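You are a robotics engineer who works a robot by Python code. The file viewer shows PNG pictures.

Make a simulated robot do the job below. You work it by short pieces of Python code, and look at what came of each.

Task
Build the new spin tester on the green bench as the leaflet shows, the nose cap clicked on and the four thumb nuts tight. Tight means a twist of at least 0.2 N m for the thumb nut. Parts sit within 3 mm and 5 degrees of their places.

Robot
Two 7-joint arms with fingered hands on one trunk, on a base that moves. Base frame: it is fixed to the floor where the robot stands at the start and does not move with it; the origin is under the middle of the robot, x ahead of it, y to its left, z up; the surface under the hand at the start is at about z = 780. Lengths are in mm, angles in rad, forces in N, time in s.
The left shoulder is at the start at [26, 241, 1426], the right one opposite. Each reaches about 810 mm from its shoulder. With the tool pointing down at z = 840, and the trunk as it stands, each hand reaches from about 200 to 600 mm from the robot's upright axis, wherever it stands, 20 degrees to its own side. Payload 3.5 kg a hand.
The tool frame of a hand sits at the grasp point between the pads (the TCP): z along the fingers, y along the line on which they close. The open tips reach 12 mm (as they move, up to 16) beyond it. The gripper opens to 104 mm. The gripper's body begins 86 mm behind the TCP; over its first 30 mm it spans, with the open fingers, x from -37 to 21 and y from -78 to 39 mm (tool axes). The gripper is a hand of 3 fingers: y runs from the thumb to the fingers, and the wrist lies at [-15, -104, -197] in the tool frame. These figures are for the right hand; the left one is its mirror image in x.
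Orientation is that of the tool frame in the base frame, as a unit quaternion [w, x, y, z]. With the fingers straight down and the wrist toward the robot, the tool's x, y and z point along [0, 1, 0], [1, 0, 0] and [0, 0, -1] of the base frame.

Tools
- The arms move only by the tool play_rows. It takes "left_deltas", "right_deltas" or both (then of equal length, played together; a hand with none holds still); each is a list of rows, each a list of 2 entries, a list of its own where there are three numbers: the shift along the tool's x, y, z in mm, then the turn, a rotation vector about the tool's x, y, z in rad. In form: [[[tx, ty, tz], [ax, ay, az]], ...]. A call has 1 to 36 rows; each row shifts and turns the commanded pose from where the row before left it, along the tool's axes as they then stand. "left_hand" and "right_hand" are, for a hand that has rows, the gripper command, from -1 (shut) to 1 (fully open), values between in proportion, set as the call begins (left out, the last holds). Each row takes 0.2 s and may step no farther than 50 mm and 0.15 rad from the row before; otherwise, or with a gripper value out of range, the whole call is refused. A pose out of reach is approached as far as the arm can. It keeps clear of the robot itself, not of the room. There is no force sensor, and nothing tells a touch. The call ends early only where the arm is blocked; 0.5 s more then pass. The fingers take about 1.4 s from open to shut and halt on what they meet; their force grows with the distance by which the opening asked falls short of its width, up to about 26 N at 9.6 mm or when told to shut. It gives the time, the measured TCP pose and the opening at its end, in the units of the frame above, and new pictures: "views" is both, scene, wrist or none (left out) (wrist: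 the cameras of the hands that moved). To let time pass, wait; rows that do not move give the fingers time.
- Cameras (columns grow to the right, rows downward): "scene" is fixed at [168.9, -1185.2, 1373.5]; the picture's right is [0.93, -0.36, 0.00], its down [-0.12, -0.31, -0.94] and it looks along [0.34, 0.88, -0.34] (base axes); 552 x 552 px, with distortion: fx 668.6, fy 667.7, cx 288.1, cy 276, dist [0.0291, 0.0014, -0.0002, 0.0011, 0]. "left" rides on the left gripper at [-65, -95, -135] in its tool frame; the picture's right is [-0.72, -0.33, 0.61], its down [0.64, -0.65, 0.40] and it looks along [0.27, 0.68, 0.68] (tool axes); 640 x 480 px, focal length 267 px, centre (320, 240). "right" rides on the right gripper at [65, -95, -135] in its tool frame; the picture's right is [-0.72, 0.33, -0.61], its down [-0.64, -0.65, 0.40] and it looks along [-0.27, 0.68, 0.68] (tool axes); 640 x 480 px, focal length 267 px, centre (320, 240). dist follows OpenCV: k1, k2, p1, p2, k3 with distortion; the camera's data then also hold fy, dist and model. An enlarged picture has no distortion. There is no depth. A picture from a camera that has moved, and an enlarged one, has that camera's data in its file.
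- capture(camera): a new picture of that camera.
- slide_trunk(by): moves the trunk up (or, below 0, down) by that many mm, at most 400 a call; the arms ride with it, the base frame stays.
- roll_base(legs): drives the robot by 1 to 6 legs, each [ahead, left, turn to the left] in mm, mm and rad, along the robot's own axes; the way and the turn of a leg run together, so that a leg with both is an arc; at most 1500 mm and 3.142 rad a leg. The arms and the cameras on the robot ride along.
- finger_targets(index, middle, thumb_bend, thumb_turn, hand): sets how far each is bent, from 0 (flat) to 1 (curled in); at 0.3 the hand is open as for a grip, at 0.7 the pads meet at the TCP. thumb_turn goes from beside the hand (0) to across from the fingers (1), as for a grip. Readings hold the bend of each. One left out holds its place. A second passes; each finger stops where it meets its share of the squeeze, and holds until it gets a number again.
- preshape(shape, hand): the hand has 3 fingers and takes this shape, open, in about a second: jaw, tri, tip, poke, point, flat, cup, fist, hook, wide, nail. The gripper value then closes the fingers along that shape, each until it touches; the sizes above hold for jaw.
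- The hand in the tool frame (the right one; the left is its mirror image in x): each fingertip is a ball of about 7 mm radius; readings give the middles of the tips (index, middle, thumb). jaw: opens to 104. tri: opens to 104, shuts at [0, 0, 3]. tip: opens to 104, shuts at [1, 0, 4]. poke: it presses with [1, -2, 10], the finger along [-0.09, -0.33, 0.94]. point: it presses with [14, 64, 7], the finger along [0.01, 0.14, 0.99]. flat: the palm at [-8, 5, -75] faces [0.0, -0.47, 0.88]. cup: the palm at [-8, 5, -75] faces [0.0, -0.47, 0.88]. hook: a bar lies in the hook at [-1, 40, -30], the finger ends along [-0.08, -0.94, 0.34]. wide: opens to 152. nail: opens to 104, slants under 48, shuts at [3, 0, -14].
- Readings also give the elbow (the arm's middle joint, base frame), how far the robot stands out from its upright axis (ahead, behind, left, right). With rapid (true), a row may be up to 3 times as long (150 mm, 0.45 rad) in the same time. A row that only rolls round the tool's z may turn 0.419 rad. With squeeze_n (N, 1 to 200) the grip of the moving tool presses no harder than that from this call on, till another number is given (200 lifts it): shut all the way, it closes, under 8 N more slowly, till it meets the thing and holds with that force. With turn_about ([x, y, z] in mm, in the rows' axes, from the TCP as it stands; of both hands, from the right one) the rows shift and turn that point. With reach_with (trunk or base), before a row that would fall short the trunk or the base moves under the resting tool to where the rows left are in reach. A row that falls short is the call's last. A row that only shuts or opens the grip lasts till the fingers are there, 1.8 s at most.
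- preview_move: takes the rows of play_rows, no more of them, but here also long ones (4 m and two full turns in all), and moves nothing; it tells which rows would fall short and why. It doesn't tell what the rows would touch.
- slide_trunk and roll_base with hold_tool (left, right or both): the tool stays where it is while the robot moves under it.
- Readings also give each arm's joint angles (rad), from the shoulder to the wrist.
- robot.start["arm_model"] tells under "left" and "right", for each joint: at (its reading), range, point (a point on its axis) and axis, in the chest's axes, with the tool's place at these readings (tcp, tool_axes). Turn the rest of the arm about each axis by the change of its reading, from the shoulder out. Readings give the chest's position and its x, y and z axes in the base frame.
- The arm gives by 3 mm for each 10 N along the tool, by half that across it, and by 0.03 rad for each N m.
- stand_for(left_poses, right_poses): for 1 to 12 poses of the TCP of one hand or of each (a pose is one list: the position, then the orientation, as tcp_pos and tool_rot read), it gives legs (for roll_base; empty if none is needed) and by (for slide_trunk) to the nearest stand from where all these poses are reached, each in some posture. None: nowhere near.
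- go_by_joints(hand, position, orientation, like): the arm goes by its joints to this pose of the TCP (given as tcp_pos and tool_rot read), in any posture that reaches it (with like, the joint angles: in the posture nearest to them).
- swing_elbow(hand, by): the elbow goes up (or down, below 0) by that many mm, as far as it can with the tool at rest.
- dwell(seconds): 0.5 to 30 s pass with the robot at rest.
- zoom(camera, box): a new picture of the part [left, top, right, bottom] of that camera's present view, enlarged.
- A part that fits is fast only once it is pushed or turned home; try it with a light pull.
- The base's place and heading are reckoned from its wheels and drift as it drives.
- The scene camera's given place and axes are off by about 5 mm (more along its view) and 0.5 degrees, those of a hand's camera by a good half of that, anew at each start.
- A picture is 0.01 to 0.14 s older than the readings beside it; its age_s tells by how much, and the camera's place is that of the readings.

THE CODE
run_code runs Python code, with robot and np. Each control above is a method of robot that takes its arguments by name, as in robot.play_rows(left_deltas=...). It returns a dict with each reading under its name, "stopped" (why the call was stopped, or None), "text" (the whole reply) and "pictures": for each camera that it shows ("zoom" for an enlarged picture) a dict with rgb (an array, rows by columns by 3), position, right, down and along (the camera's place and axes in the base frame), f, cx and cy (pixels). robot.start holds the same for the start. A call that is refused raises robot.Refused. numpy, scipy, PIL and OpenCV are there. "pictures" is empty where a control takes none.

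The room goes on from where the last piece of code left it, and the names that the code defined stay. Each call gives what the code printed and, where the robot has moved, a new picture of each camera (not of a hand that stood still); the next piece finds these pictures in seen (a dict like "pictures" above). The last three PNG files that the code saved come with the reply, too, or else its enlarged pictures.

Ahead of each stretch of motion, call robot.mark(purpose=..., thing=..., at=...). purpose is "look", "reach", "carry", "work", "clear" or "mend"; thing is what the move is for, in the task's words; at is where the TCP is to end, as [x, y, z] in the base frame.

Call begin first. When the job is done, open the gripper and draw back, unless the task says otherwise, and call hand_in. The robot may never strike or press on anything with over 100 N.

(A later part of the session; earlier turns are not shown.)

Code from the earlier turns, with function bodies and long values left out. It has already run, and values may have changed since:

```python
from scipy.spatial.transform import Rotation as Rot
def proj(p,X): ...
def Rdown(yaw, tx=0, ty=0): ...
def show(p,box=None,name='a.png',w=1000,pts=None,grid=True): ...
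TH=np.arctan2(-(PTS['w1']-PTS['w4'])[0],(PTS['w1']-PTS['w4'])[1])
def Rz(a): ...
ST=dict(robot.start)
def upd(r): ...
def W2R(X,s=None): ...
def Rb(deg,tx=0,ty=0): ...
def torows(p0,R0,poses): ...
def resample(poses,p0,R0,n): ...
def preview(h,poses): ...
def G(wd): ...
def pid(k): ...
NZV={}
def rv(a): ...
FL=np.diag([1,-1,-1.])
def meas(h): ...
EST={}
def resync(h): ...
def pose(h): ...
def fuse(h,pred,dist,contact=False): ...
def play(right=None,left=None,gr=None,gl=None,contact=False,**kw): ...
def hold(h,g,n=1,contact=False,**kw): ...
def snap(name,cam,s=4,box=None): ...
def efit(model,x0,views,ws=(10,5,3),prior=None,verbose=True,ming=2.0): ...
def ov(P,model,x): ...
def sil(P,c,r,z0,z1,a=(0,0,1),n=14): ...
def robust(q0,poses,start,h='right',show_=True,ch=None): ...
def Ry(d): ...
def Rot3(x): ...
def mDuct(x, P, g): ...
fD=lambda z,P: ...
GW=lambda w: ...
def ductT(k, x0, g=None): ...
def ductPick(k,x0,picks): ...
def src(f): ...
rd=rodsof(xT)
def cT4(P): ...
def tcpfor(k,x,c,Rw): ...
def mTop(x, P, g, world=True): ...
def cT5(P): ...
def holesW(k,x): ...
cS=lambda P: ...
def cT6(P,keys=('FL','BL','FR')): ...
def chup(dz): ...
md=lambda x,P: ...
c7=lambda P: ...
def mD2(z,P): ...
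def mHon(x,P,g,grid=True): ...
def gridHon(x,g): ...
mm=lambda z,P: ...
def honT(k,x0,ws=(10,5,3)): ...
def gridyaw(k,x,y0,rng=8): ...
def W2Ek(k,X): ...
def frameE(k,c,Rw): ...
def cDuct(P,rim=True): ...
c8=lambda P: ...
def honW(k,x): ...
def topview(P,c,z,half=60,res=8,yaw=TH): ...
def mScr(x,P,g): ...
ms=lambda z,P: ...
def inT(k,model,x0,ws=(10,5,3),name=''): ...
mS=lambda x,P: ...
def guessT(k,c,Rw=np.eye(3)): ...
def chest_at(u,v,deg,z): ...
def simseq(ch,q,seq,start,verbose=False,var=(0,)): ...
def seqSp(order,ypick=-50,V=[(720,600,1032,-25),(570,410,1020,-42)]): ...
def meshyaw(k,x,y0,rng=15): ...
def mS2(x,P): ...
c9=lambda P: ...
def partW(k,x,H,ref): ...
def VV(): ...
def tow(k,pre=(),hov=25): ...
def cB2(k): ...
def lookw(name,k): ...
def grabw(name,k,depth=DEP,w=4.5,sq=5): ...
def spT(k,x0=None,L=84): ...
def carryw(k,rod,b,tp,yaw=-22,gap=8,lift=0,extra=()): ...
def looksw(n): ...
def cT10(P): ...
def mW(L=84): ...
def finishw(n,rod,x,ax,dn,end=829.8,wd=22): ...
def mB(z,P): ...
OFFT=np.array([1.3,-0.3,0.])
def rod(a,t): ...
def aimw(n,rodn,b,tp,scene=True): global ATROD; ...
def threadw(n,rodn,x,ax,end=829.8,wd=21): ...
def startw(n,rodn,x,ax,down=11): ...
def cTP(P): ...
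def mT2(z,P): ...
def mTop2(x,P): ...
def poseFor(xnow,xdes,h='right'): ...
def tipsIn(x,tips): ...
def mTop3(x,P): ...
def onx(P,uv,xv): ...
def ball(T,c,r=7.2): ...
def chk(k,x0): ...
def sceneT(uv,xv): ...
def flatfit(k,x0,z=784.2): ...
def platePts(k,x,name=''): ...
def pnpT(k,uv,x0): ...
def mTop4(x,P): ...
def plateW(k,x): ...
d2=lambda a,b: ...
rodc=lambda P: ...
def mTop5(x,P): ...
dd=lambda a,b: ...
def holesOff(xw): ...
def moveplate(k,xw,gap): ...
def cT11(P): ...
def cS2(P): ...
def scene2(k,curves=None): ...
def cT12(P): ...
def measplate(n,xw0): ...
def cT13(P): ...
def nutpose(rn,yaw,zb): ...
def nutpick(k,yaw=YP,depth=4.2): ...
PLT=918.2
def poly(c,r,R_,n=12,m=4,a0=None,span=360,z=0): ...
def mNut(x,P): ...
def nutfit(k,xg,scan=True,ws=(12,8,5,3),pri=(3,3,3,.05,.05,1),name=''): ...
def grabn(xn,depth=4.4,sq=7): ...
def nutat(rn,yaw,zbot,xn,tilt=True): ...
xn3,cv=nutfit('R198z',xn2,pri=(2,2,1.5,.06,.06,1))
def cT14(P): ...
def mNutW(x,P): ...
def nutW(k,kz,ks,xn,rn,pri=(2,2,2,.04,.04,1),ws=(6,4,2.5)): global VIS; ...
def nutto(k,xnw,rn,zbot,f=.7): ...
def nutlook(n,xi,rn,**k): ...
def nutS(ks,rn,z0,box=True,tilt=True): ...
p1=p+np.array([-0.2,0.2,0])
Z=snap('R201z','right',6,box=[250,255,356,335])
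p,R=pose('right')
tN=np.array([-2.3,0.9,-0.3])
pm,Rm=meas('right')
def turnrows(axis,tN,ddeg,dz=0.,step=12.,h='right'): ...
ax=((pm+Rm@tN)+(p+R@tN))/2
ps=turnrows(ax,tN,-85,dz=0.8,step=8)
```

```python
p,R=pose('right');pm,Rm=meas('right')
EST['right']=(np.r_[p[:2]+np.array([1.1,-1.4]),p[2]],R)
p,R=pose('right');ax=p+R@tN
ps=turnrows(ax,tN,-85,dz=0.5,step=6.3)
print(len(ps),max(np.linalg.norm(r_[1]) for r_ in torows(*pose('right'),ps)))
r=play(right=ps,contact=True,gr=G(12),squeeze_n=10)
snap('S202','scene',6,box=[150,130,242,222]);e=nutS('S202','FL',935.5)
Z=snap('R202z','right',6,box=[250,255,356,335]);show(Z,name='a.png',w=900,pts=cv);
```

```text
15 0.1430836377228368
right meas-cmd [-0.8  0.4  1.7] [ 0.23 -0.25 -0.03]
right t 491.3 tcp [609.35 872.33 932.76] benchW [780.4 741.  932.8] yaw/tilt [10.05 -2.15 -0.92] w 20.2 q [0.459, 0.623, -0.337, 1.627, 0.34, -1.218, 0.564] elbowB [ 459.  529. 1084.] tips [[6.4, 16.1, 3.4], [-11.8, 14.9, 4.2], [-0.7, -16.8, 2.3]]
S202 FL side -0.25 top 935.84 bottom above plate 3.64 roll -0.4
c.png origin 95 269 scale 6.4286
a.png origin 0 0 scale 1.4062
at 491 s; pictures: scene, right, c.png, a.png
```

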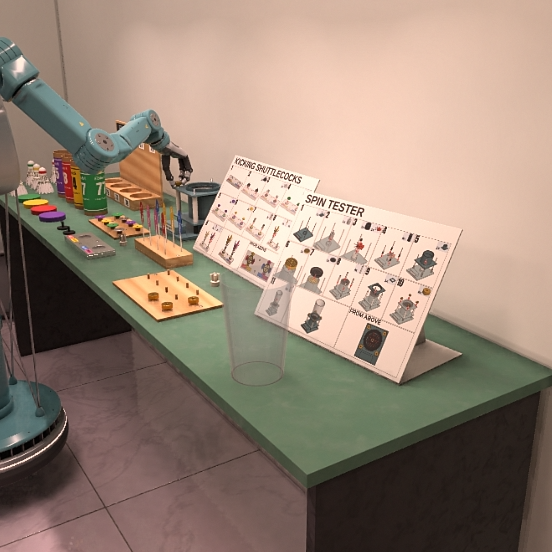

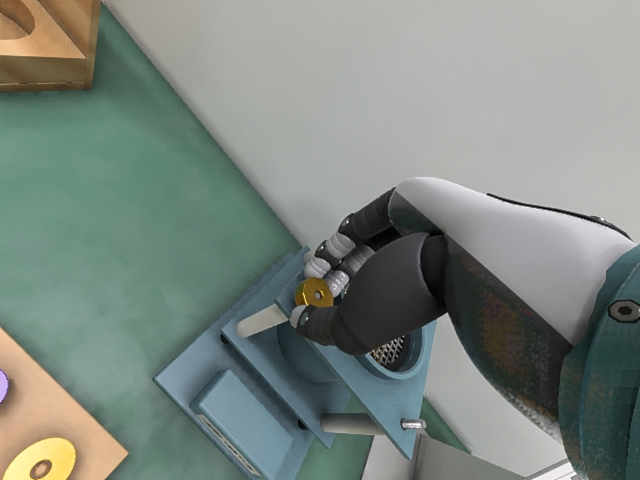

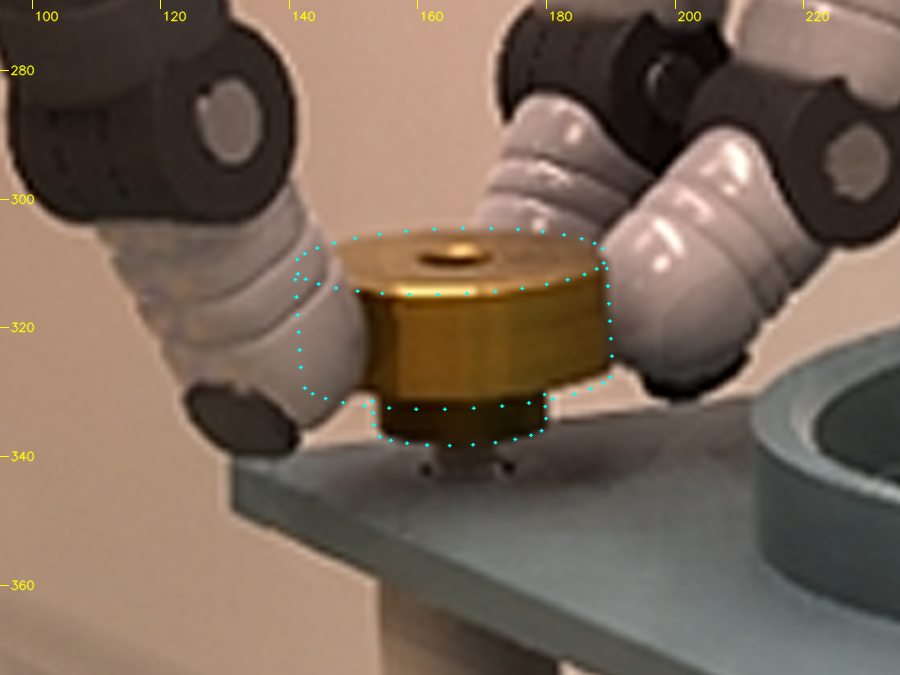

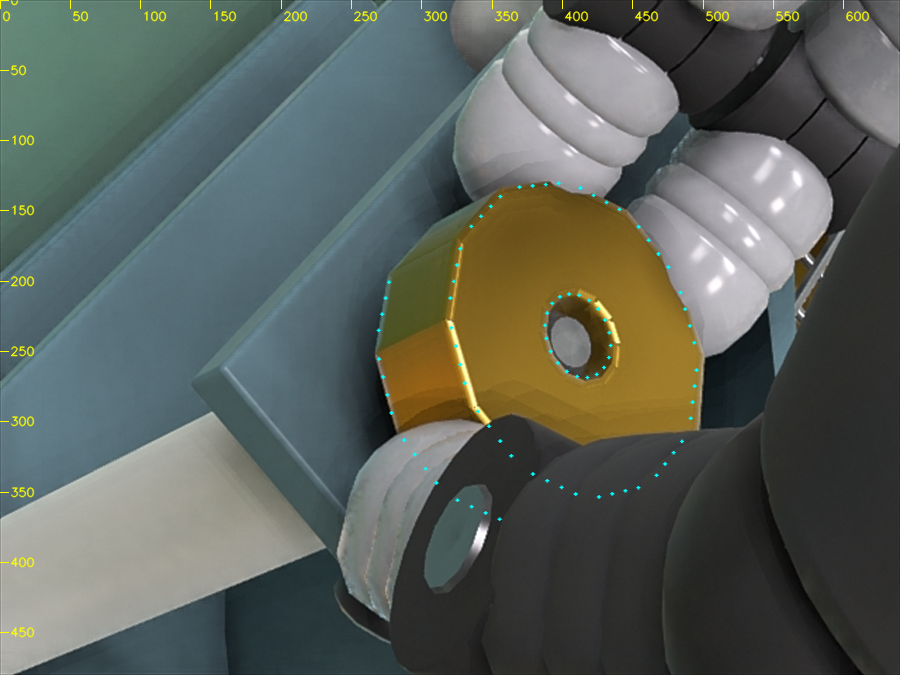

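```python
p,R=pose('right');ax=p+R@tN
ps=turnrows(ax,tN,-62,dz=-0.6,step=6.3)
Q=robust(ST['right_joint angles'],ps,(p,R));preview('right',ps)
r=play(right=ps,contact=True)
snap('S203','scene',6,box=[150,130,242,222]);e=nutS('S203','FL',935.5)
Z=snap('R203z','right',6,box=[250,255,356,335]);show(Z,name='a.png',w=900,pts=cv);print(r['text'][:1500])
```

```text
end [ 0.68  0.25 -0.32  1.29 -0.3  -1.77  1.38] err 0.2 margin [1.61 0.65 2.22 0.89 2.52 0.24 1.62] | j1 of variants [0.68, 0.69, 0.67, 0.68] errs [0, 0, 0, 0] max j2 0.62
every row is in reach
right meas-cmd [-0.9  0.2  0.8] [-0.12 -0.09  0.04]
right t 494.0 tcp [611.82 872.89 933.36] benchW [782.9 741.1 933.4] yaw/tilt [-51.95  -2.15  -0.92] w 20.2 q [0.681, 0.236, -0.307, 1.295, -0.325, -1.77, 1.367] elbowB [ 478.  655. 1081.] tips [[5.1, 16.9, 4.1], [-11.4, 15.5, 4.1], [0.4, -15.4, 1.7]]
S203 FL side 0.26 top 935.7 bottom above plate 3.5 roll 0.2
c.png origin 96 270 scale 6.4286
a.png origin 0 0 scale 1.4062
clock: 494.0
left_tcp_pos: [113.0, 1332.7, 1165.9]
left_tool_rot: [0.001, 0.426, 0.905, 0.001]
left_width: 58.1
left_shape: jaw
left_bend: [0.48, 0.48, 0.48, 1.0]
left_fingertips: [[-5.3, 36.1, 3.9], [11.2, 35.7, 4.7], [-0.4, -37.4, 3.2]]
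left_joint angles: [0.799, 1.1, -0.356, 2.337, 1.037, -1.751, 0.88]
left_elbow: [-204.4, 1347.1, 1217.0]
right_tcp_pos: [611.1, 873.7, 934.7]
right_tool_rot: [0.022, 0.904, 0.428, 0.0]
right_width: 20.2
right_shape: jaw
right_bend: [0.63, 0.63, 0.62, 1.0]
right_fingertips: [[5.1, 16.9, 4.1], [-11.4, 15.5, 4.1], [0.4, -15.4, 1.7]]
right_joint angles: [0.681, 0.236, -0.307, 1.295, -0.325, -1.77, 1.367]
right_elbow: [328.1, 732.4, 1080.6]
right joints allow a turn about the tool's z of: [0.873, -2.793]
trunk travel left (down, up): [-400.0, 354.0]
robot x, y, heading: [-41.9, 838.6, 0.628]
stands out: [599.0, 240.0, 581.0, 413.0]
chest position: [-21.6, 853.5, 1306.4]
chest axes: [[0.8086, 0.5852, -0.061], [-0.5863, 0.8101, 0.0002], [0.0495, 0.0356, 0.9981]]
at 494 s; pictures: scene, right, c.png, a.png
```

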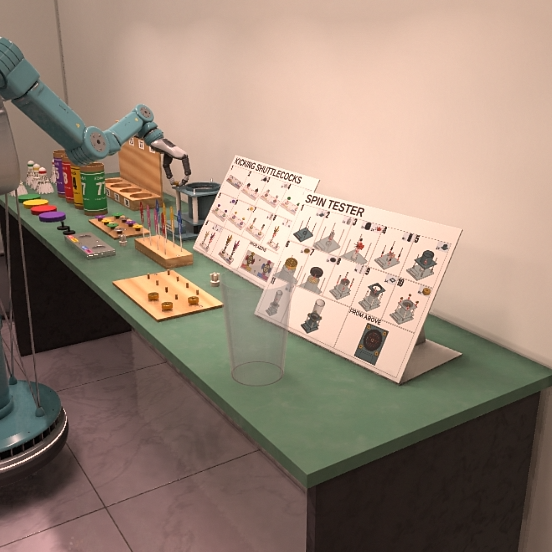

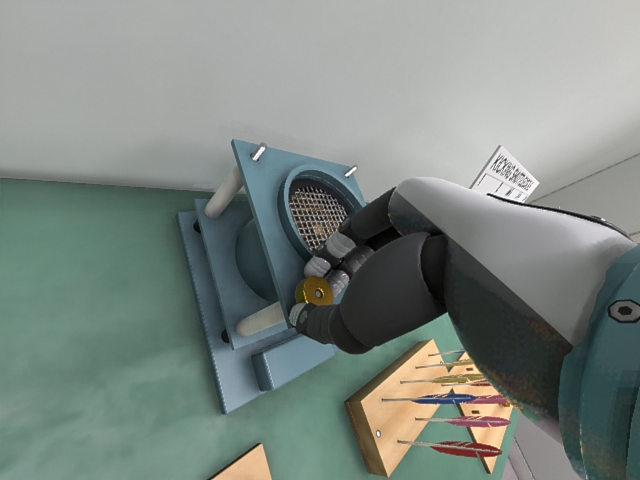

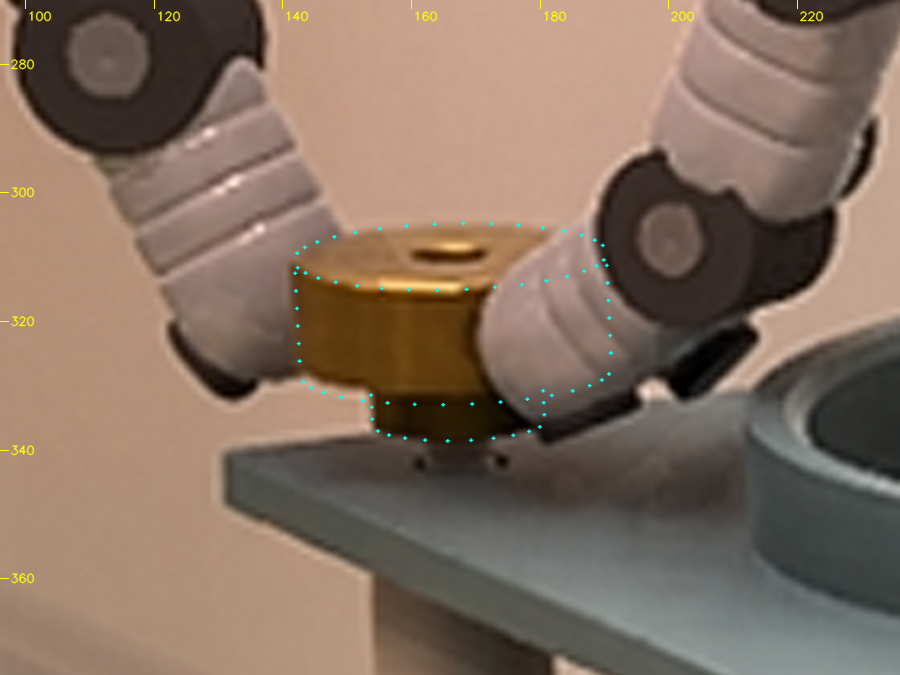

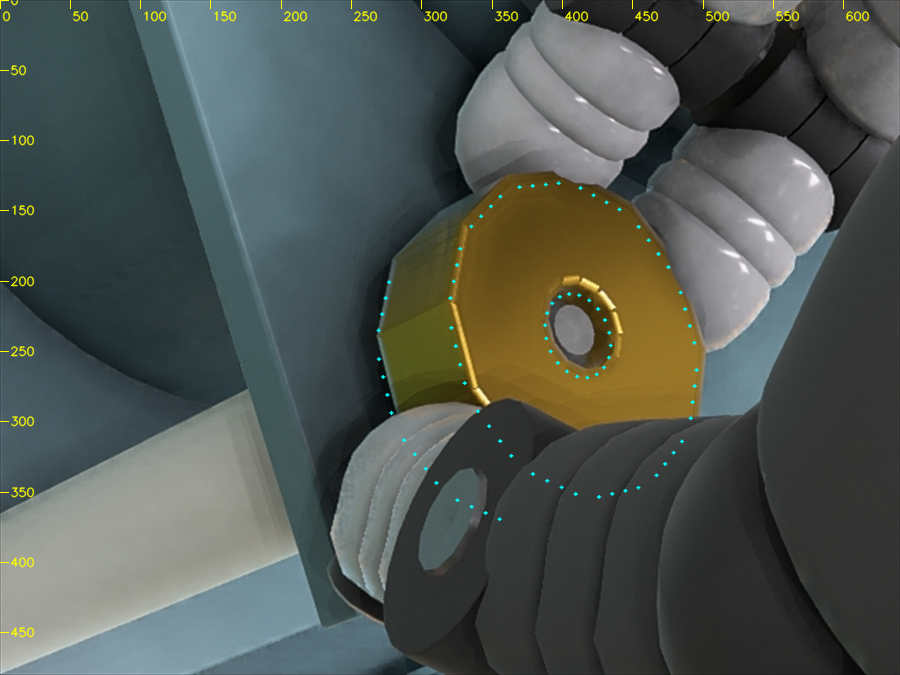

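```python
AX={k:(W2R(np.r_[rd[k][:2],936])+OFFT)[:2]+[-.2,-.1] for k in rd}
TN=np.array([-2.4,0.9,0.])
def yawnow(h='right'):
    return -Rot.from_matrix(Rdown(TH).T@pose(h)[1]).as_euler('ZXY',degrees=True)[0]
def gripat(rn,yaw,zb):
    R_=Rb(yaw);return np.r_[AX[rn],zb+3.3]-R_@TN,R_
def roll(ddeg,step=15.,h='right',contact=False,**kw):
    """pure roll about the tool's z through the nut's middle; ddeg anticlockwise seen from above"""
    p,R=pose(h);n=max(2,int(np.ceil(abs(ddeg)*1.3/step)));s=np.arange(0,n+1)/n;s=s-np.sin(2*np.pi*s)/(2*np.pi)*.3
    rows=[[[0,0,0],[0,0,float(-np.radians(ddeg)*d)]] for d in np.diff(s)]
    r=upd(robot.play_rows(right_deltas=rows,turn_about=[float(v) for v in TN],**kw))
    Rn=R@rv(np.array([0,0,-np.radians(ddeg)]));pred=(p+R@TN-Rn@TN,Rn)
    if r.get('stopped'):resync(h);print('STOPPED',r['stopped']);return r
    e,er=fuse(h,pred,60,contact);print('  roll %d -> yaw %.1f'%(ddeg,yawnow()),'meas-cmd',e.round(1),er.round(2),'t',ST['clock'],'w',ST['right_width'],'q',ST['right_joint angles'],'tips',ST['right_fingertips']);return r
import io,contextlib
def quiet(f,*a,**k):
    with contextlib.redirect_stdout(io.StringIO()):return f(*a,**k)
def letgo(w=33):
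    quiet(hold,'right',G(w),1,contact=True)
    if ST['right_width']<w-4:quiet(hold,'right',G(w),1,contact=True)
def back(rn,y0,zb,lift=3.5):
    y=yawnow();quiet(play,right=[gripat(rn,y,zb+lift)])
    r=roll(y0-y);return r
def take(rn,zb,sq=10):
    y=yawnow();quiet(play,right=[gripat(rn,y,zb)],contact=True);quiet(hold,'right',G(12),1,contact=True,squeeze_n=sq)
    if ST['right_width']>25:quiet(hold,'right',G(12),1,contact=True)
    print('  took w',ST['right_width'],ST['right_fingertips'],(meas('right')[0]-pose('right')[0]).round(1))
def testerS(ks):
    S=scene2(ks);e=efit(lambda e,P:[c+e[0]*S['right']+e[1]*S['down'] for c in sil(P,rd['FR'],7.45,850,905,n=12)+sil(P,rd['FL'],7.45,850,905,n=12)],np.zeros(2),[S],ws=(6,3),prior=[3,.1],verbose=False);return e[0].round(2)
print('tester',testerS('S196'),testerS('S203'))
letgo();print(ST['right_width'],ST['right_fingertips'],ST['clock'])
back('FL',100,931.6);take('FL',931.6)
Z=snap('R204z','right',6,box=[250,255,356,335]);show(Z,name='a.png',w=900,pts=cv);snap('S204','scene',6,box=[150,130,242,222]);e=nutS('S204','FL',935.5)
```

```text
tester -0.2 -0.18
33.3 [[5.8, 23.4, 4.3], [-10.9, 22.8, 2.8], [-0.1, -24.0, 3.0]] 495.3
  roll 151 -> yaw 99.9 meas-cmd [-0.8  1.5  0.9] [-0.22  0.48 -0.18] t 499.2 w 33.8 q [0.983, 0.588, -0.499, 0.7, 1.386, -1.506, -1.538] tips [[5.8, 23.4, 4.3], [-10.9, 22.8, 2.8], [-0.1, -24.0, 3.0]]
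  took w 18.4 [[7.3, 15.1, 4.6], [-11.1, 16.8, 3.4], [0.4, -16.5, 2.9]] [-0.4  0.6 -0.5]
a.png origin 0 0 scale 1.4062
S204 FL side 0.05 top 935.61 bottom above plate 3.41 roll -0.1
c.png origin 96 270 scale 6.4286
at 501 s; pictures: scene, right, a.png, c.png
```

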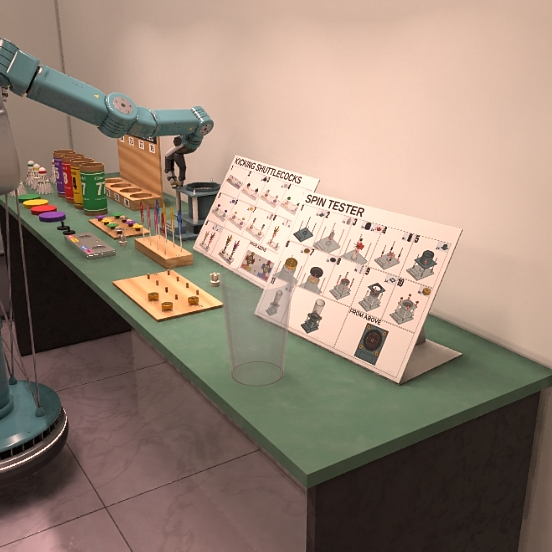

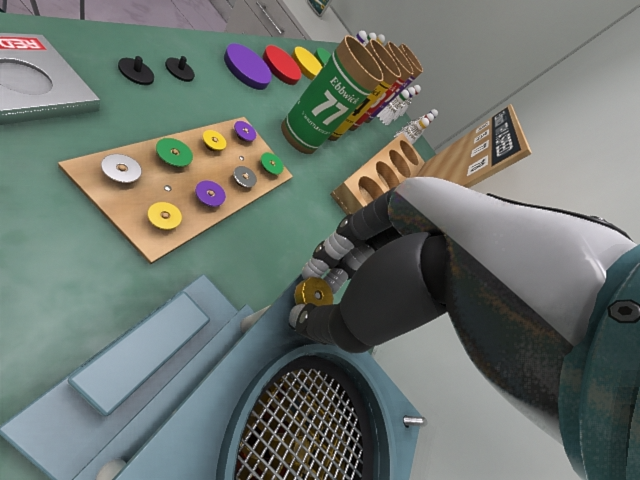

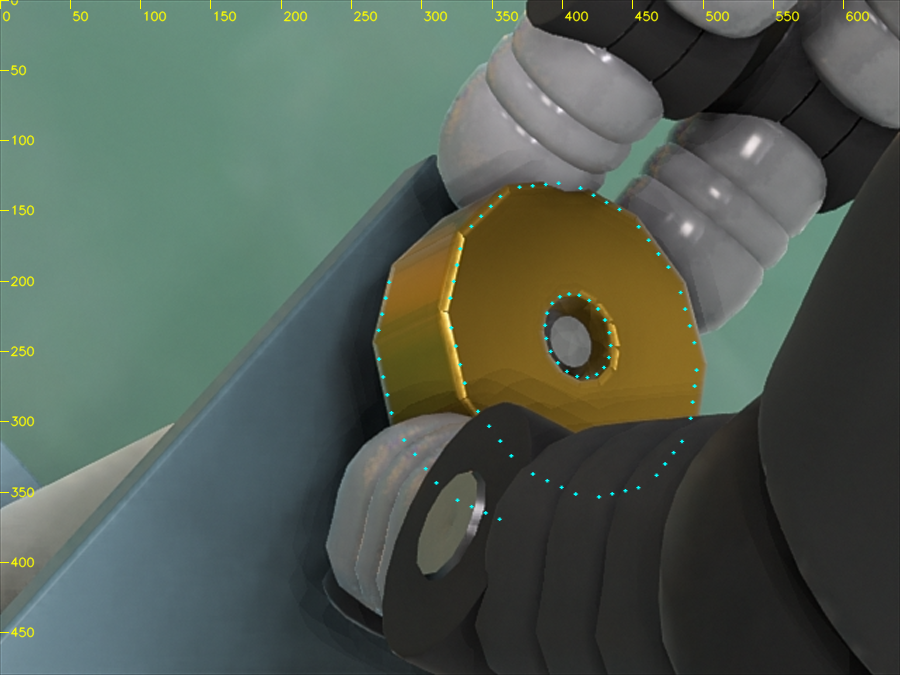

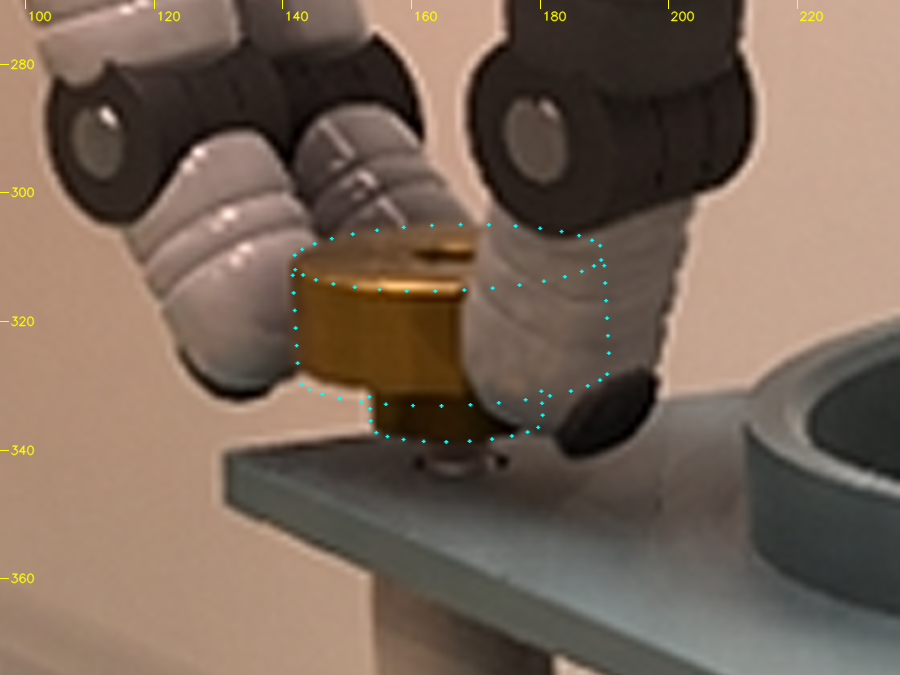

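```python
def nutcheck(n,rn,z0,pic=True):
    snap('S%d'%n,'scene',6,box=[150,130,242,222])
    e=nutS('S%d'%n,rn,z0,box=pic) if rn!='BR' else None
    print('  tester shift',testerS('S%d'%n))
    Z=snap('R%dz'%n,'right',6,box=[250,255,356,335])
    if pic:show(Z,name='a.png',w=800,pts=cv)
    return e
roll(-155,step=13,contact=True);e=nutcheck(205,'FL',935)
```

```text
roll -155 -> yaw -55.1 meas-cmd [ 0.2 -0.  -0.1] [ 0.16 -0.19  0.09] t 504.6 w 18.6 q [0.695, 0.244, -0.297, 1.279, -0.283, -1.782, 1.415] tips [[5.9, 13.2, 4.0], [-11.1, 16.8, 3.4], [-0.2, -16.9, 3.3]]
S205 FL side 0.31 top 935.27 bottom above plate 3.07 roll 0.2
c.png origin 96 270 scale 6.4286
  tester shift -0.2
a.png origin 0 0 scale 1.25
at 505 s; pictures: scene, right, c.png, a.png
```

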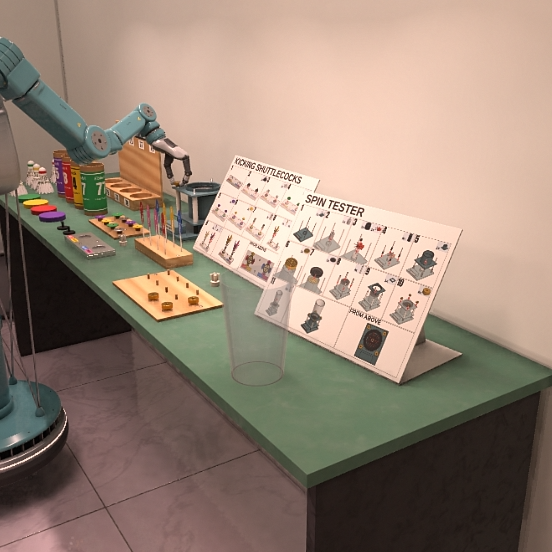

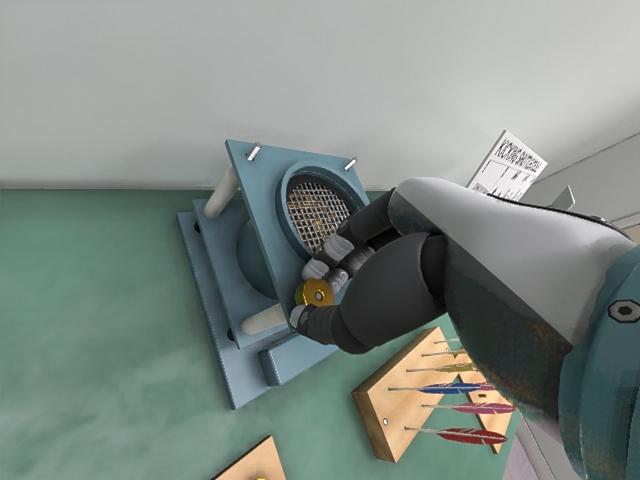

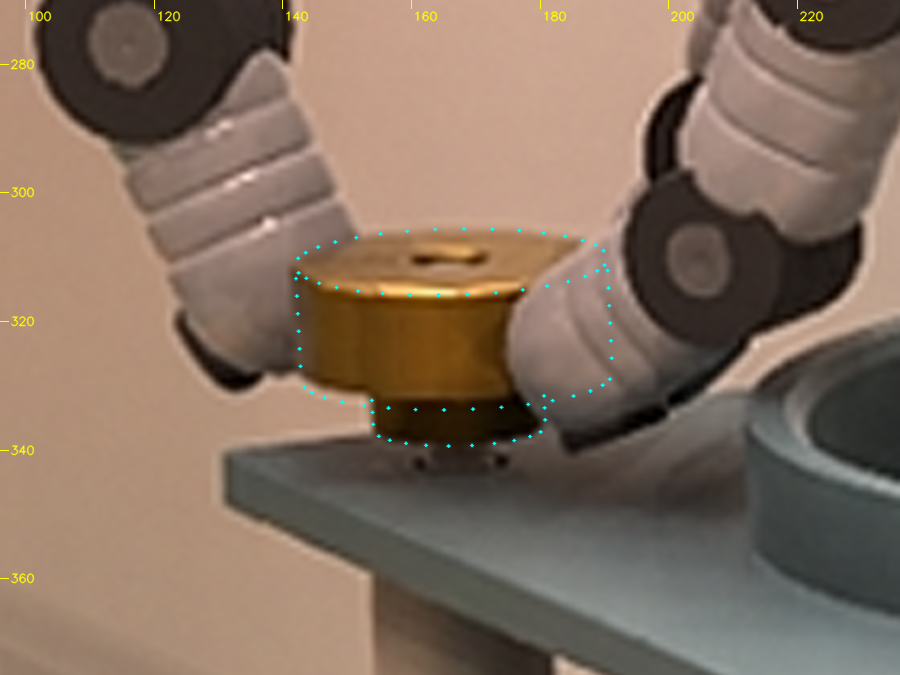

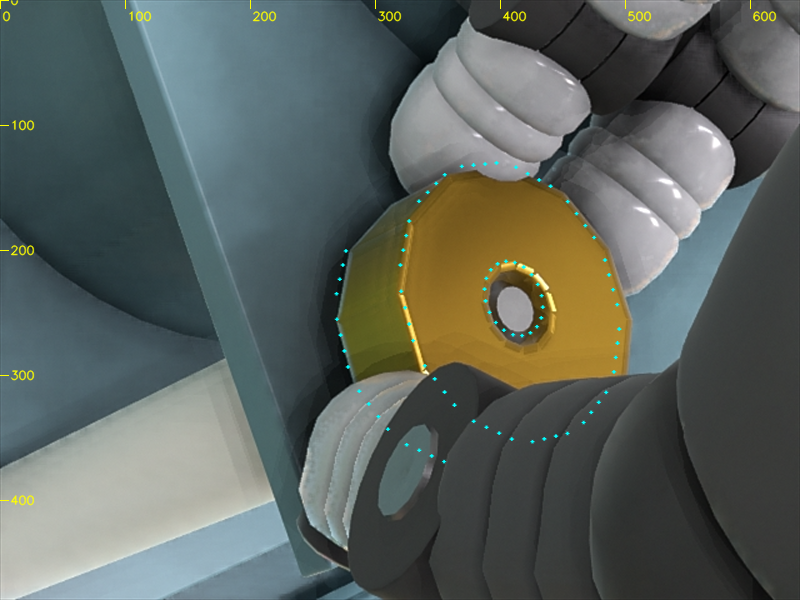

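```python
def ease_(ddeg,step):
    n=max(2,int(np.ceil(abs(ddeg)*1.3/step)));s=np.arange(0,n+1)/n;s=s-np.sin(2*np.pi*s)/(2*np.pi)*.3;return np.diff(s)*ddeg
def runroll(rows,contact,h='right',**kw):
    p,R=pose(h);c=p+R@TN
    for t,a in rows:c=c+R@np.array(t,float);R=R@rv(np.array(a,float)) if np.any(a) else R
    r=upd(robot.play_rows(right_deltas=[[[float(v) for v in t],[float(v) for v in a]] for t,a in rows],turn_about=[float(v) for v in TN],**kw))
    if r.get('stopped'):resync(h);print('STOPPED',r['stopped']);return None
    return fuse(h,(c-R@TN,R),40,contact)
def ret(rn,y0,zb,lift=3.,w=33,step=17.):
    """open, turn back to yaw y0 a little raised, settle at ball height zb"""
    p,R=pose('right');y=yawnow();c=p+R@TN;a0=5.
    R1=Rb(y+a0);c1=np.r_[AX[rn],zb+3.3+lift]
    rows=[([0,0,0],[0,0,0]),(R.T@(c1-c),Rot.from_matrix(R.T@R1).as_rotvec())]
    dd=y0-y-2*a0;n=max(1,int(np.ceil(dd/step)));wts=np.ones(n)
    if n>=4:wts[[0,-1]]=.7
    rows+=[([0,0,0],[0,0,-np.radians(dd*w_/wts.sum())]) for w_ in wts]+[([0,0,lift],[0,0,-np.radians(a0)])]
    o=runroll(rows,False,right_hand=G(w))
    if o:print(' ret yaw %.0f'%yawnow(),'e',o[0].round(1),'w',ST['right_width'],'t',ST['clock'],'q',np.round(ST['right_joint angles'],2).tolist())
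    return o
def turn(rn,y1,zb,sq=10,step=14.,w=12):
    p,R=pose('right');c=p+R@TN;d=np.r_[AX[rn],zb+3.3]-c
    if np.linalg.norm(d)>1.0:quiet(play,right=[(p+d,R)],contact=True)
    rows=[([0,0,0],[0,0,0])]+[([0,0,0],[0,0,-np.radians(a)]) for a in ease_(y1-yawnow(),step)]
    o=runroll(rows,True,right_hand=G(w) if w else -1.,squeeze_n=sq)
    if o:print(' turn yaw %.0f'%yawnow(),'e',o[0].round(1),'er',o[1].round(2),'w',ST['right_width'],'t',ST['clock'],'tips',ST['right_fingertips'])
    return o
NPIC=206;top=935.27
for i in range(3):
    zb=max(top-3.9,930.5)
    if not ret('FL',100,zb):break
    if not turn('FL',-55,zb):break
    e=nutcheck(NPIC,'FL',top-.43,pic=(i==2));NPIC+=1
    if abs(e[1]-(top-.43))>.25:print('unexpected');top=e[1];break
    top=e[1]
```

```text
ret yaw 100 e [-0.2  0.5  0.3] w 32.7 t 508.4 q [0.98, 0.59, -0.52, 0.68, 1.41, -1.49, -1.56]
 turn yaw -55 e [ 0.6 -1.2 -0.7] er [-0.3  -0.2   0.04] w 18.5 t 512.8 tips [[6.5, 14.6, 4.5], [-11.9, 16.1, 4.1], [0.2, -17.6, 2.6]]
S206 FL side 0.35 top 934.81 bottom above plate 2.61 roll 0.3
  tester shift -0.13
 ret yaw 100 e [ 0.2 -0.2  0.8] w 34.4 t 516.7 q [0.99, 0.6, -0.56, 0.68, 1.43, -1.48, -1.56]
 turn yaw -55 e [-0.7 -1.2 -0.4] er [-0.2  -0.26 -0.07] w 21.4 t 520.7 tips [[6.3, 16.5, 4.4], [-11.2, 15.7, 3.5], [-0.2, -16.6, 2.3]]
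S207 FL side 0.26 top 934.44 bottom above plate 2.24 roll 0.0
  tester shift -0.05
 ret yaw 100 e [-0.1 -0.4 -1.2] w 34.7 t 524.5 q [0.99, 0.61, -0.58, 0.69, 1.46, -1.47, -1.56]
 turn yaw -55 e [-0.1 -0.5  0.2] er [ 0.03 -0.13 -0.51] w 18.7 t 529.2 tips [[6.3, 13.5, 3.6], [-10.9, 16.6, 3.4], [0.8, -17.0, 2.8]]
S208 FL side 0.51 top 934.11 bottom above plate 1.91 roll 0.4
c.png origin 97 273 scale 6.4286
  tester shift 0.04
a.png origin 0 0 scale 1.25
at 529 s; pictures: scene, c.png, a.png
```

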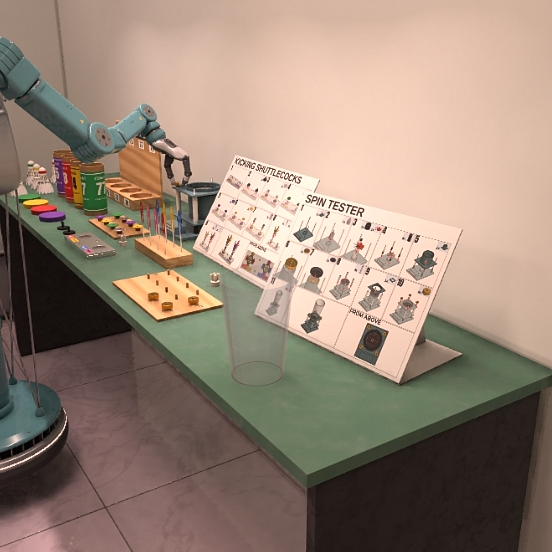

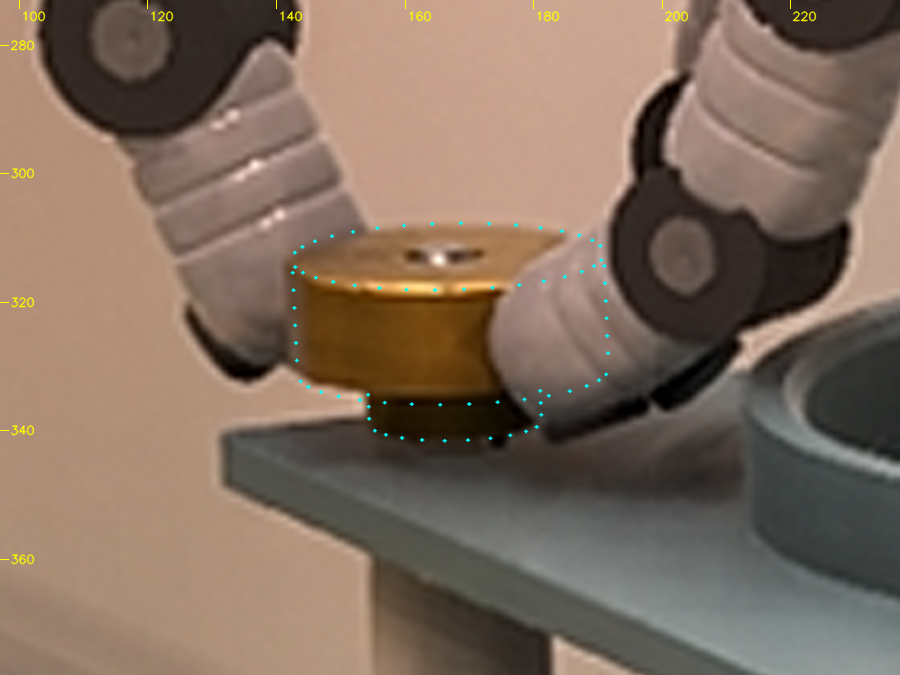

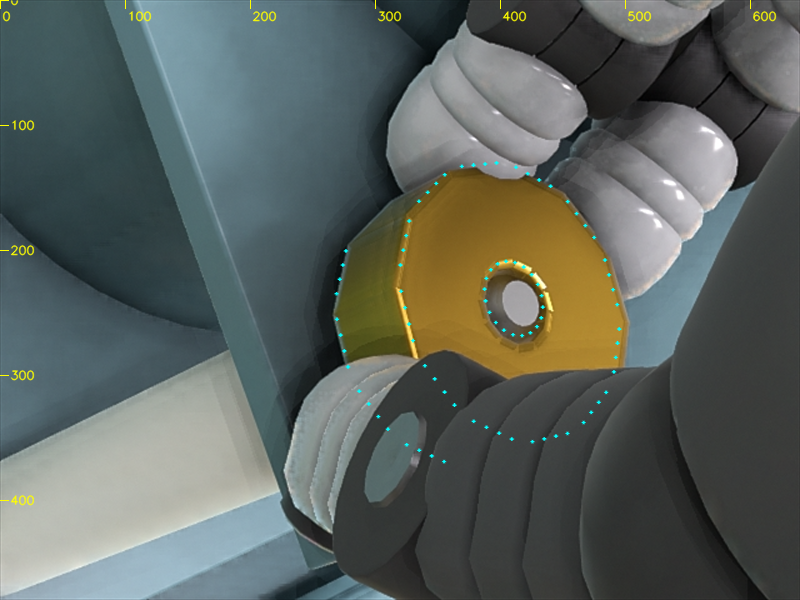

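```python
for i in range(3):
    zb=max(top-3.9,930.3)
    if not ret('FL',100,zb):break
    if not turn('FL',-55,zb):break
    e=nutcheck(NPIC,'FL',top-.43,pic=(i==2));NPIC+=1
    if abs(e[1]-(top-.43))>.25:print('unexpected');top=e[1];nutcheck(NPIC,'FL',top);NPIC+=1;break
    top=e[1]
```

```text
ret yaw 100 e [ 0.  -0.3  0.9] w 33.8 t 533.3 q [1.0, 0.61, -0.6, 0.68, 1.48, -1.46, -1.56]
 turn yaw -55 e [ 0.1 -0.3  0.1] er [ 0.01 -0.17 -0.34] w 18.8 t 537.6 tips [[6.2, 16.4, 3.5], [-10.8, 17.2, 3.7], [-0.1, -16.5, 3.8]]
S209 FL side 0.5 top 933.65 bottom above plate 1.45 roll 0.4
  tester shift 0.06
 ret yaw 100 e [-0.3  0.1 -0. ] w 33.1 t 541.3 q [1.0, 0.61, -0.62, 0.68, 1.49, -1.45, -1.55]
 turn yaw -55 e [ 0.6 -0.6 -0.2] er [ 0.26 -0.27 -0.06] w 19.8 t 545.7 tips [[6.4, 16.9, 3.8], [-11.0, 17.3, 3.1], [-1.3, -16.8, 3.9]]
S210 FL side 0.45 top 933.16 bottom above plate 0.96 roll 1.1
  tester shift 0.05
 ret yaw 100 e [ 0.8 -0.5 -0.6] w 32.8 t 549.9 q [1.01, 0.61, -0.64, 0.66, 1.5, -1.45, -1.56]
 turn yaw -55 e [ 0.2 -0.9 -0.4] er [ 0.1  -0.19 -0.01] w 19.2 t 554.2 tips [[5.5, 14.9, 3.6], [-11.1, 15.3, 3.8], [-0.1, -17.2, 1.5]]
S211 FL side 0.09 top 932.72 bottom above plate 0.52 roll -0.6
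c.png origin 96 275 scale 6.4286
  tester shift 0.07
a.png origin 0 0 scale 1.25
at 554 s; pictures: scene, c.png, a.png
```

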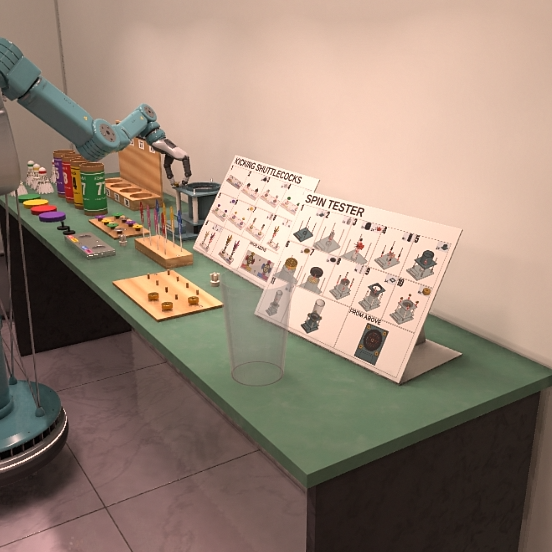

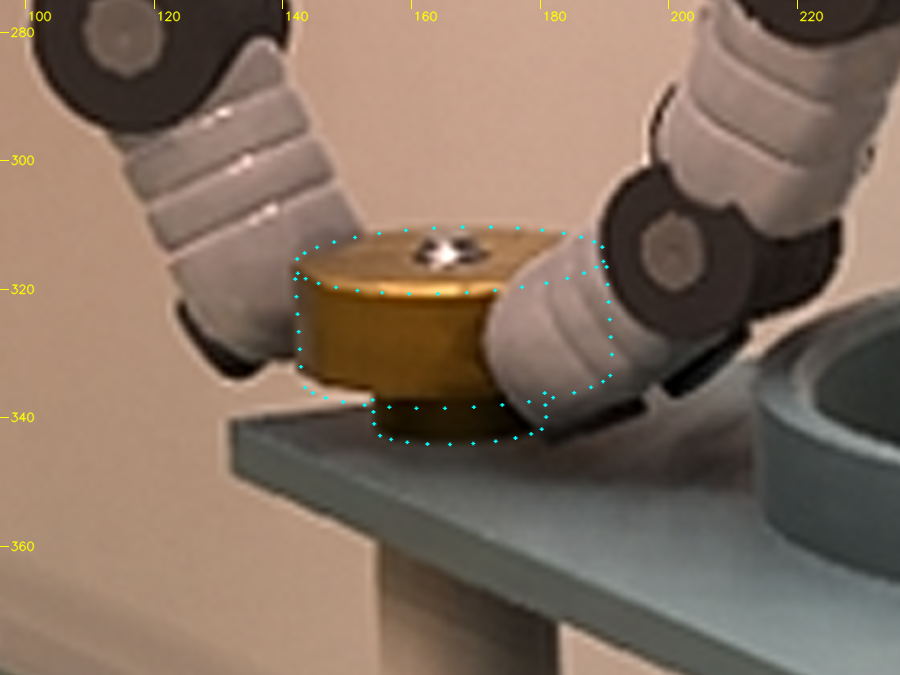

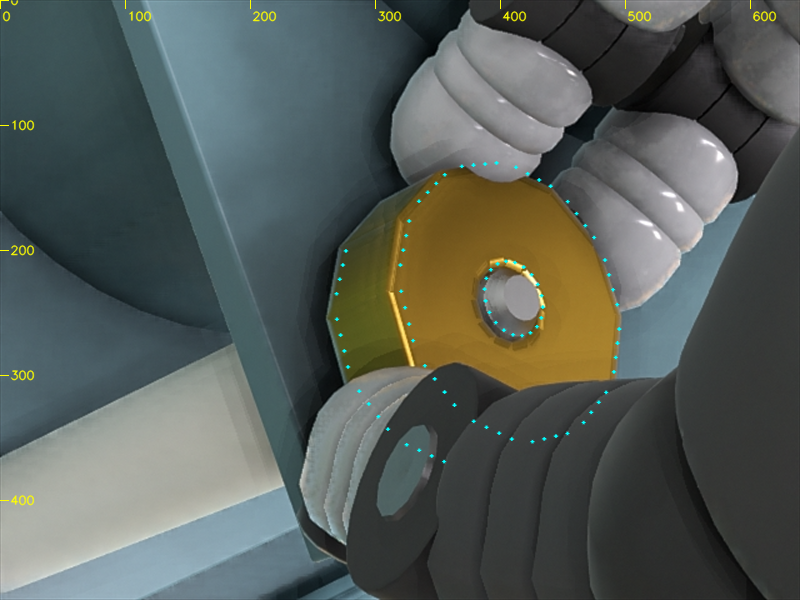

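```python
ret('FL',100,930.0);turn('FL',-50,930.0)
e=nutcheck(NPIC,'FL',top-.42);NPIC+=1;top=e[1]
```

```text
ret yaw 100 e [-0.5 -0.5  0.4] w 32.6 t 557.9 q [1.02, 0.62, -0.67, 0.67, 1.54, -1.44, -1.56]
 turn yaw -50 e [-0.2  0.1  0.2] er [-0.28 -0.29  0.05] w 18.9 t 562.2 tips [[5.4, 15.1, 2.7], [-10.9, 16.6, 4.5], [1.0, -17.9, 3.2]]
S212 FL side 0.14 top 932.39 bottom above plate 0.19 roll 0.3
c.png origin 96 276 scale 6.4286
  tester shift 0.1
a.png origin 0 0 scale 1.25
at 562 s; pictures: scene, right, c.png, a.png
```

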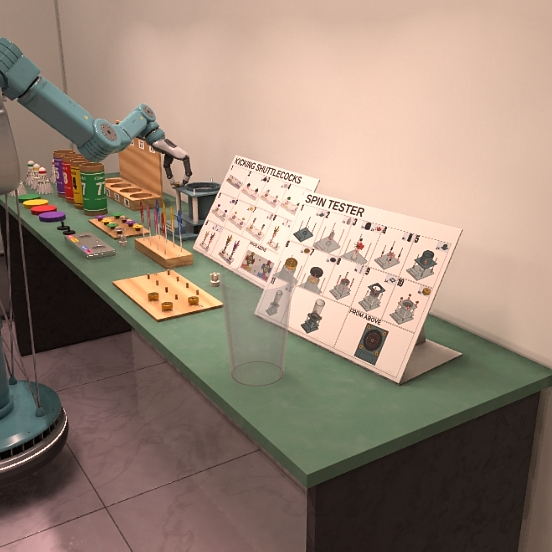

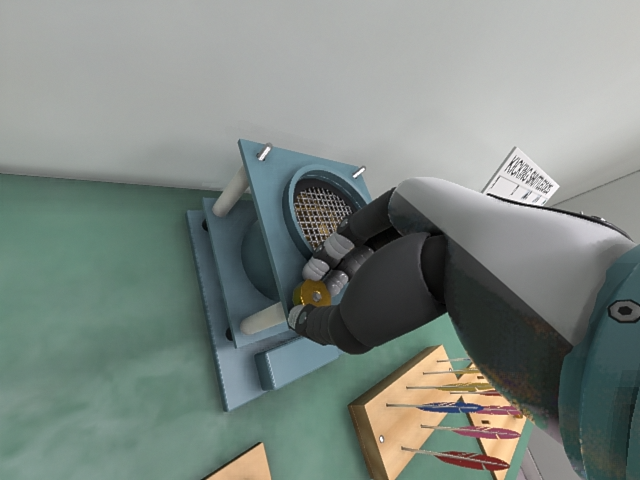

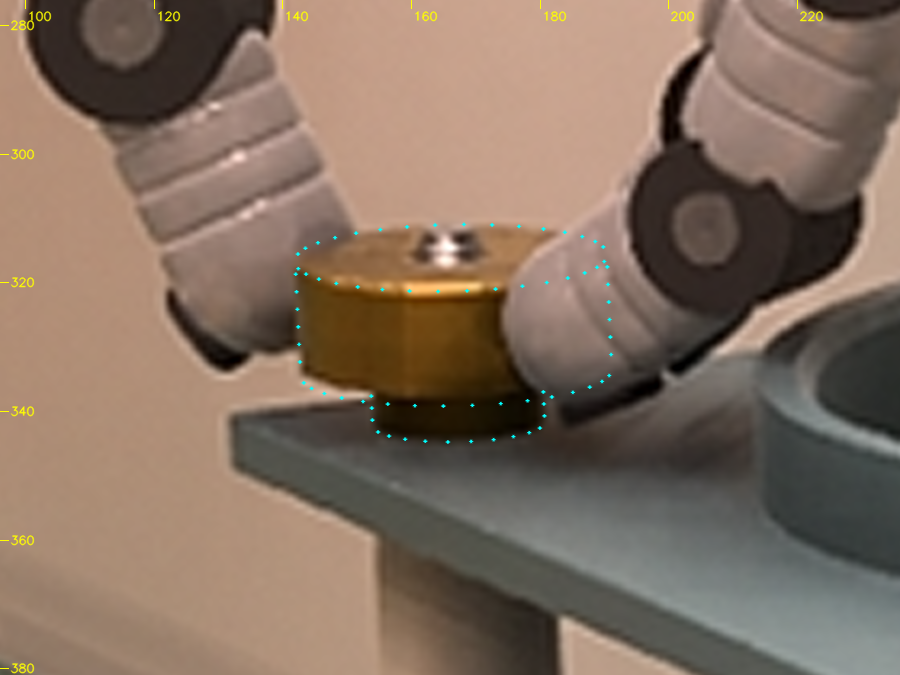

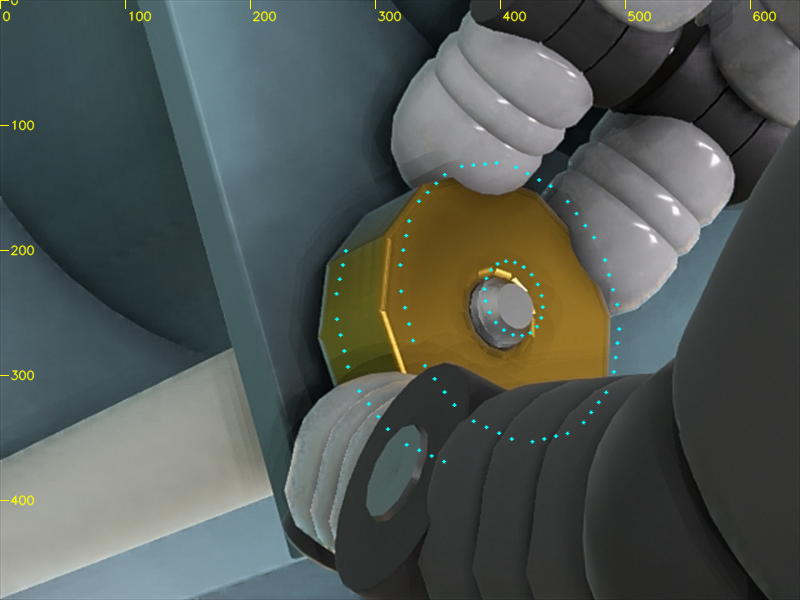

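```python
def nutang(n,top,pic=True):
    k='R%dz'%n;Z=snap(k,'right',6,box=[250,255,356,335]);pm,Rm=meas('right');p,R=pose('right')
    xg=np.r_[FL.T@np.array([-2.5,0.9,(p[2]+pm[2])/2-top]),0,0,0]
    with contextlib.redirect_stdout(io.StringIO()):x,cv_=nutfit(k,xg,pri=(2,2,.4,.004,.004,1),ws=(14,8,5,3))
    ym=-Rot.from_matrix(Rdown(TH).T@Rm).as_euler('ZXY',degrees=True)[0];a=np.degrees(x[5])
    print('  nut in tool',(FL@x[:3]).round(1),'angle in hand %.1f'%(a%30),'on bench %.1f'%((a+ym)%30),'hand lag %.2f'%(ym-yawnow()))
    if pic:show(Z,name='a.png',w=800,pts=cv_)
    return (a+ym)%30
def tstate(ks):
    """tester shift along the scene's right at the FL and FR spacers"""
    S=scene2(ks);o=[]
    for k in ('FL','FR'):
        e=efit(lambda e,P:[c+e[0]*S['right'] for c in sil(P,rd[k],7.45,845,900,n=14)],np.zeros(1),[S],ws=(8,4,2),prior=[5],verbose=False);o.append(round(float(e[0]),2))
    return o
print(tstate('S196'),tstate('S212'))
def twist(n,ddeg,top,step=6.,pic=True,**kw):
    rows=[([0,0,0],[0,0,-np.radians(a)]) for a in ease_(ddeg,step)]
    o=runroll(rows,True,**kw);print(' yaw %.1f'%yawnow(),'e',o[0].round(1),'er',o[1].round(2),'w',ST['right_width'],ST['right_fingertips'])
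    a=nutang(n,top,pic);snap('S%d'%n,'scene',6,box=[150,130,242,222]);print('  tester',tstate('S%d'%n));return a
ret('FL',95,927.7,lift=5.8)
p,R=pose('right');d=np.r_[AX['FL'],927.7+3.3]-(p+R@TN);print(d)
if np.linalg.norm(d)>.8:quiet(play,right=[(p+d,R)],contact=True)
runroll([([0,0,0],[0,0,0])],True,right_hand=-1.,squeeze_n=200);print(ST['right_width'],ST['right_fingertips'])
nutang(NPIC,top,False);NPIC+=1
twist(NPIC,-40,top);NPIC+=1
```

```text
[-0.45, -0.03] [-0.12, 0.25]
 ret yaw 95 e [ 0.3 -0.5 -0. ] w 33.7 t 565.9 q [0.96, 0.66, -0.67, 0.78, 1.55, -1.37, -1.45]
[-0.1   0.19  0.01]
17.3 [[5.5, 15.5, 2.9], [-12.8, 14.8, 4.4], [2.1, -14.5, 2.1]]
  nut in tool [-2.5  1.7 -1.7] angle in hand 12.2 on bench 17.1 hand lag -0.08
 yaw 55.0 e [-0.8  0.2  0. ] er [0.16 0.08 0.19] w 16.3 [[4.7, 13.8, 3.1], [-10.7, 15.5, 3.8], [-0.7, -16.3, 2.8]]
  nut in tool [-3.3  0.9 -1.6] angle in hand 18.3 on bench 13.4 hand lag 0.19
a.png origin 0 0 scale 1.25
  tester [-0.09, 0.26]
at 570 s; pictures: scene, right, a.png
```

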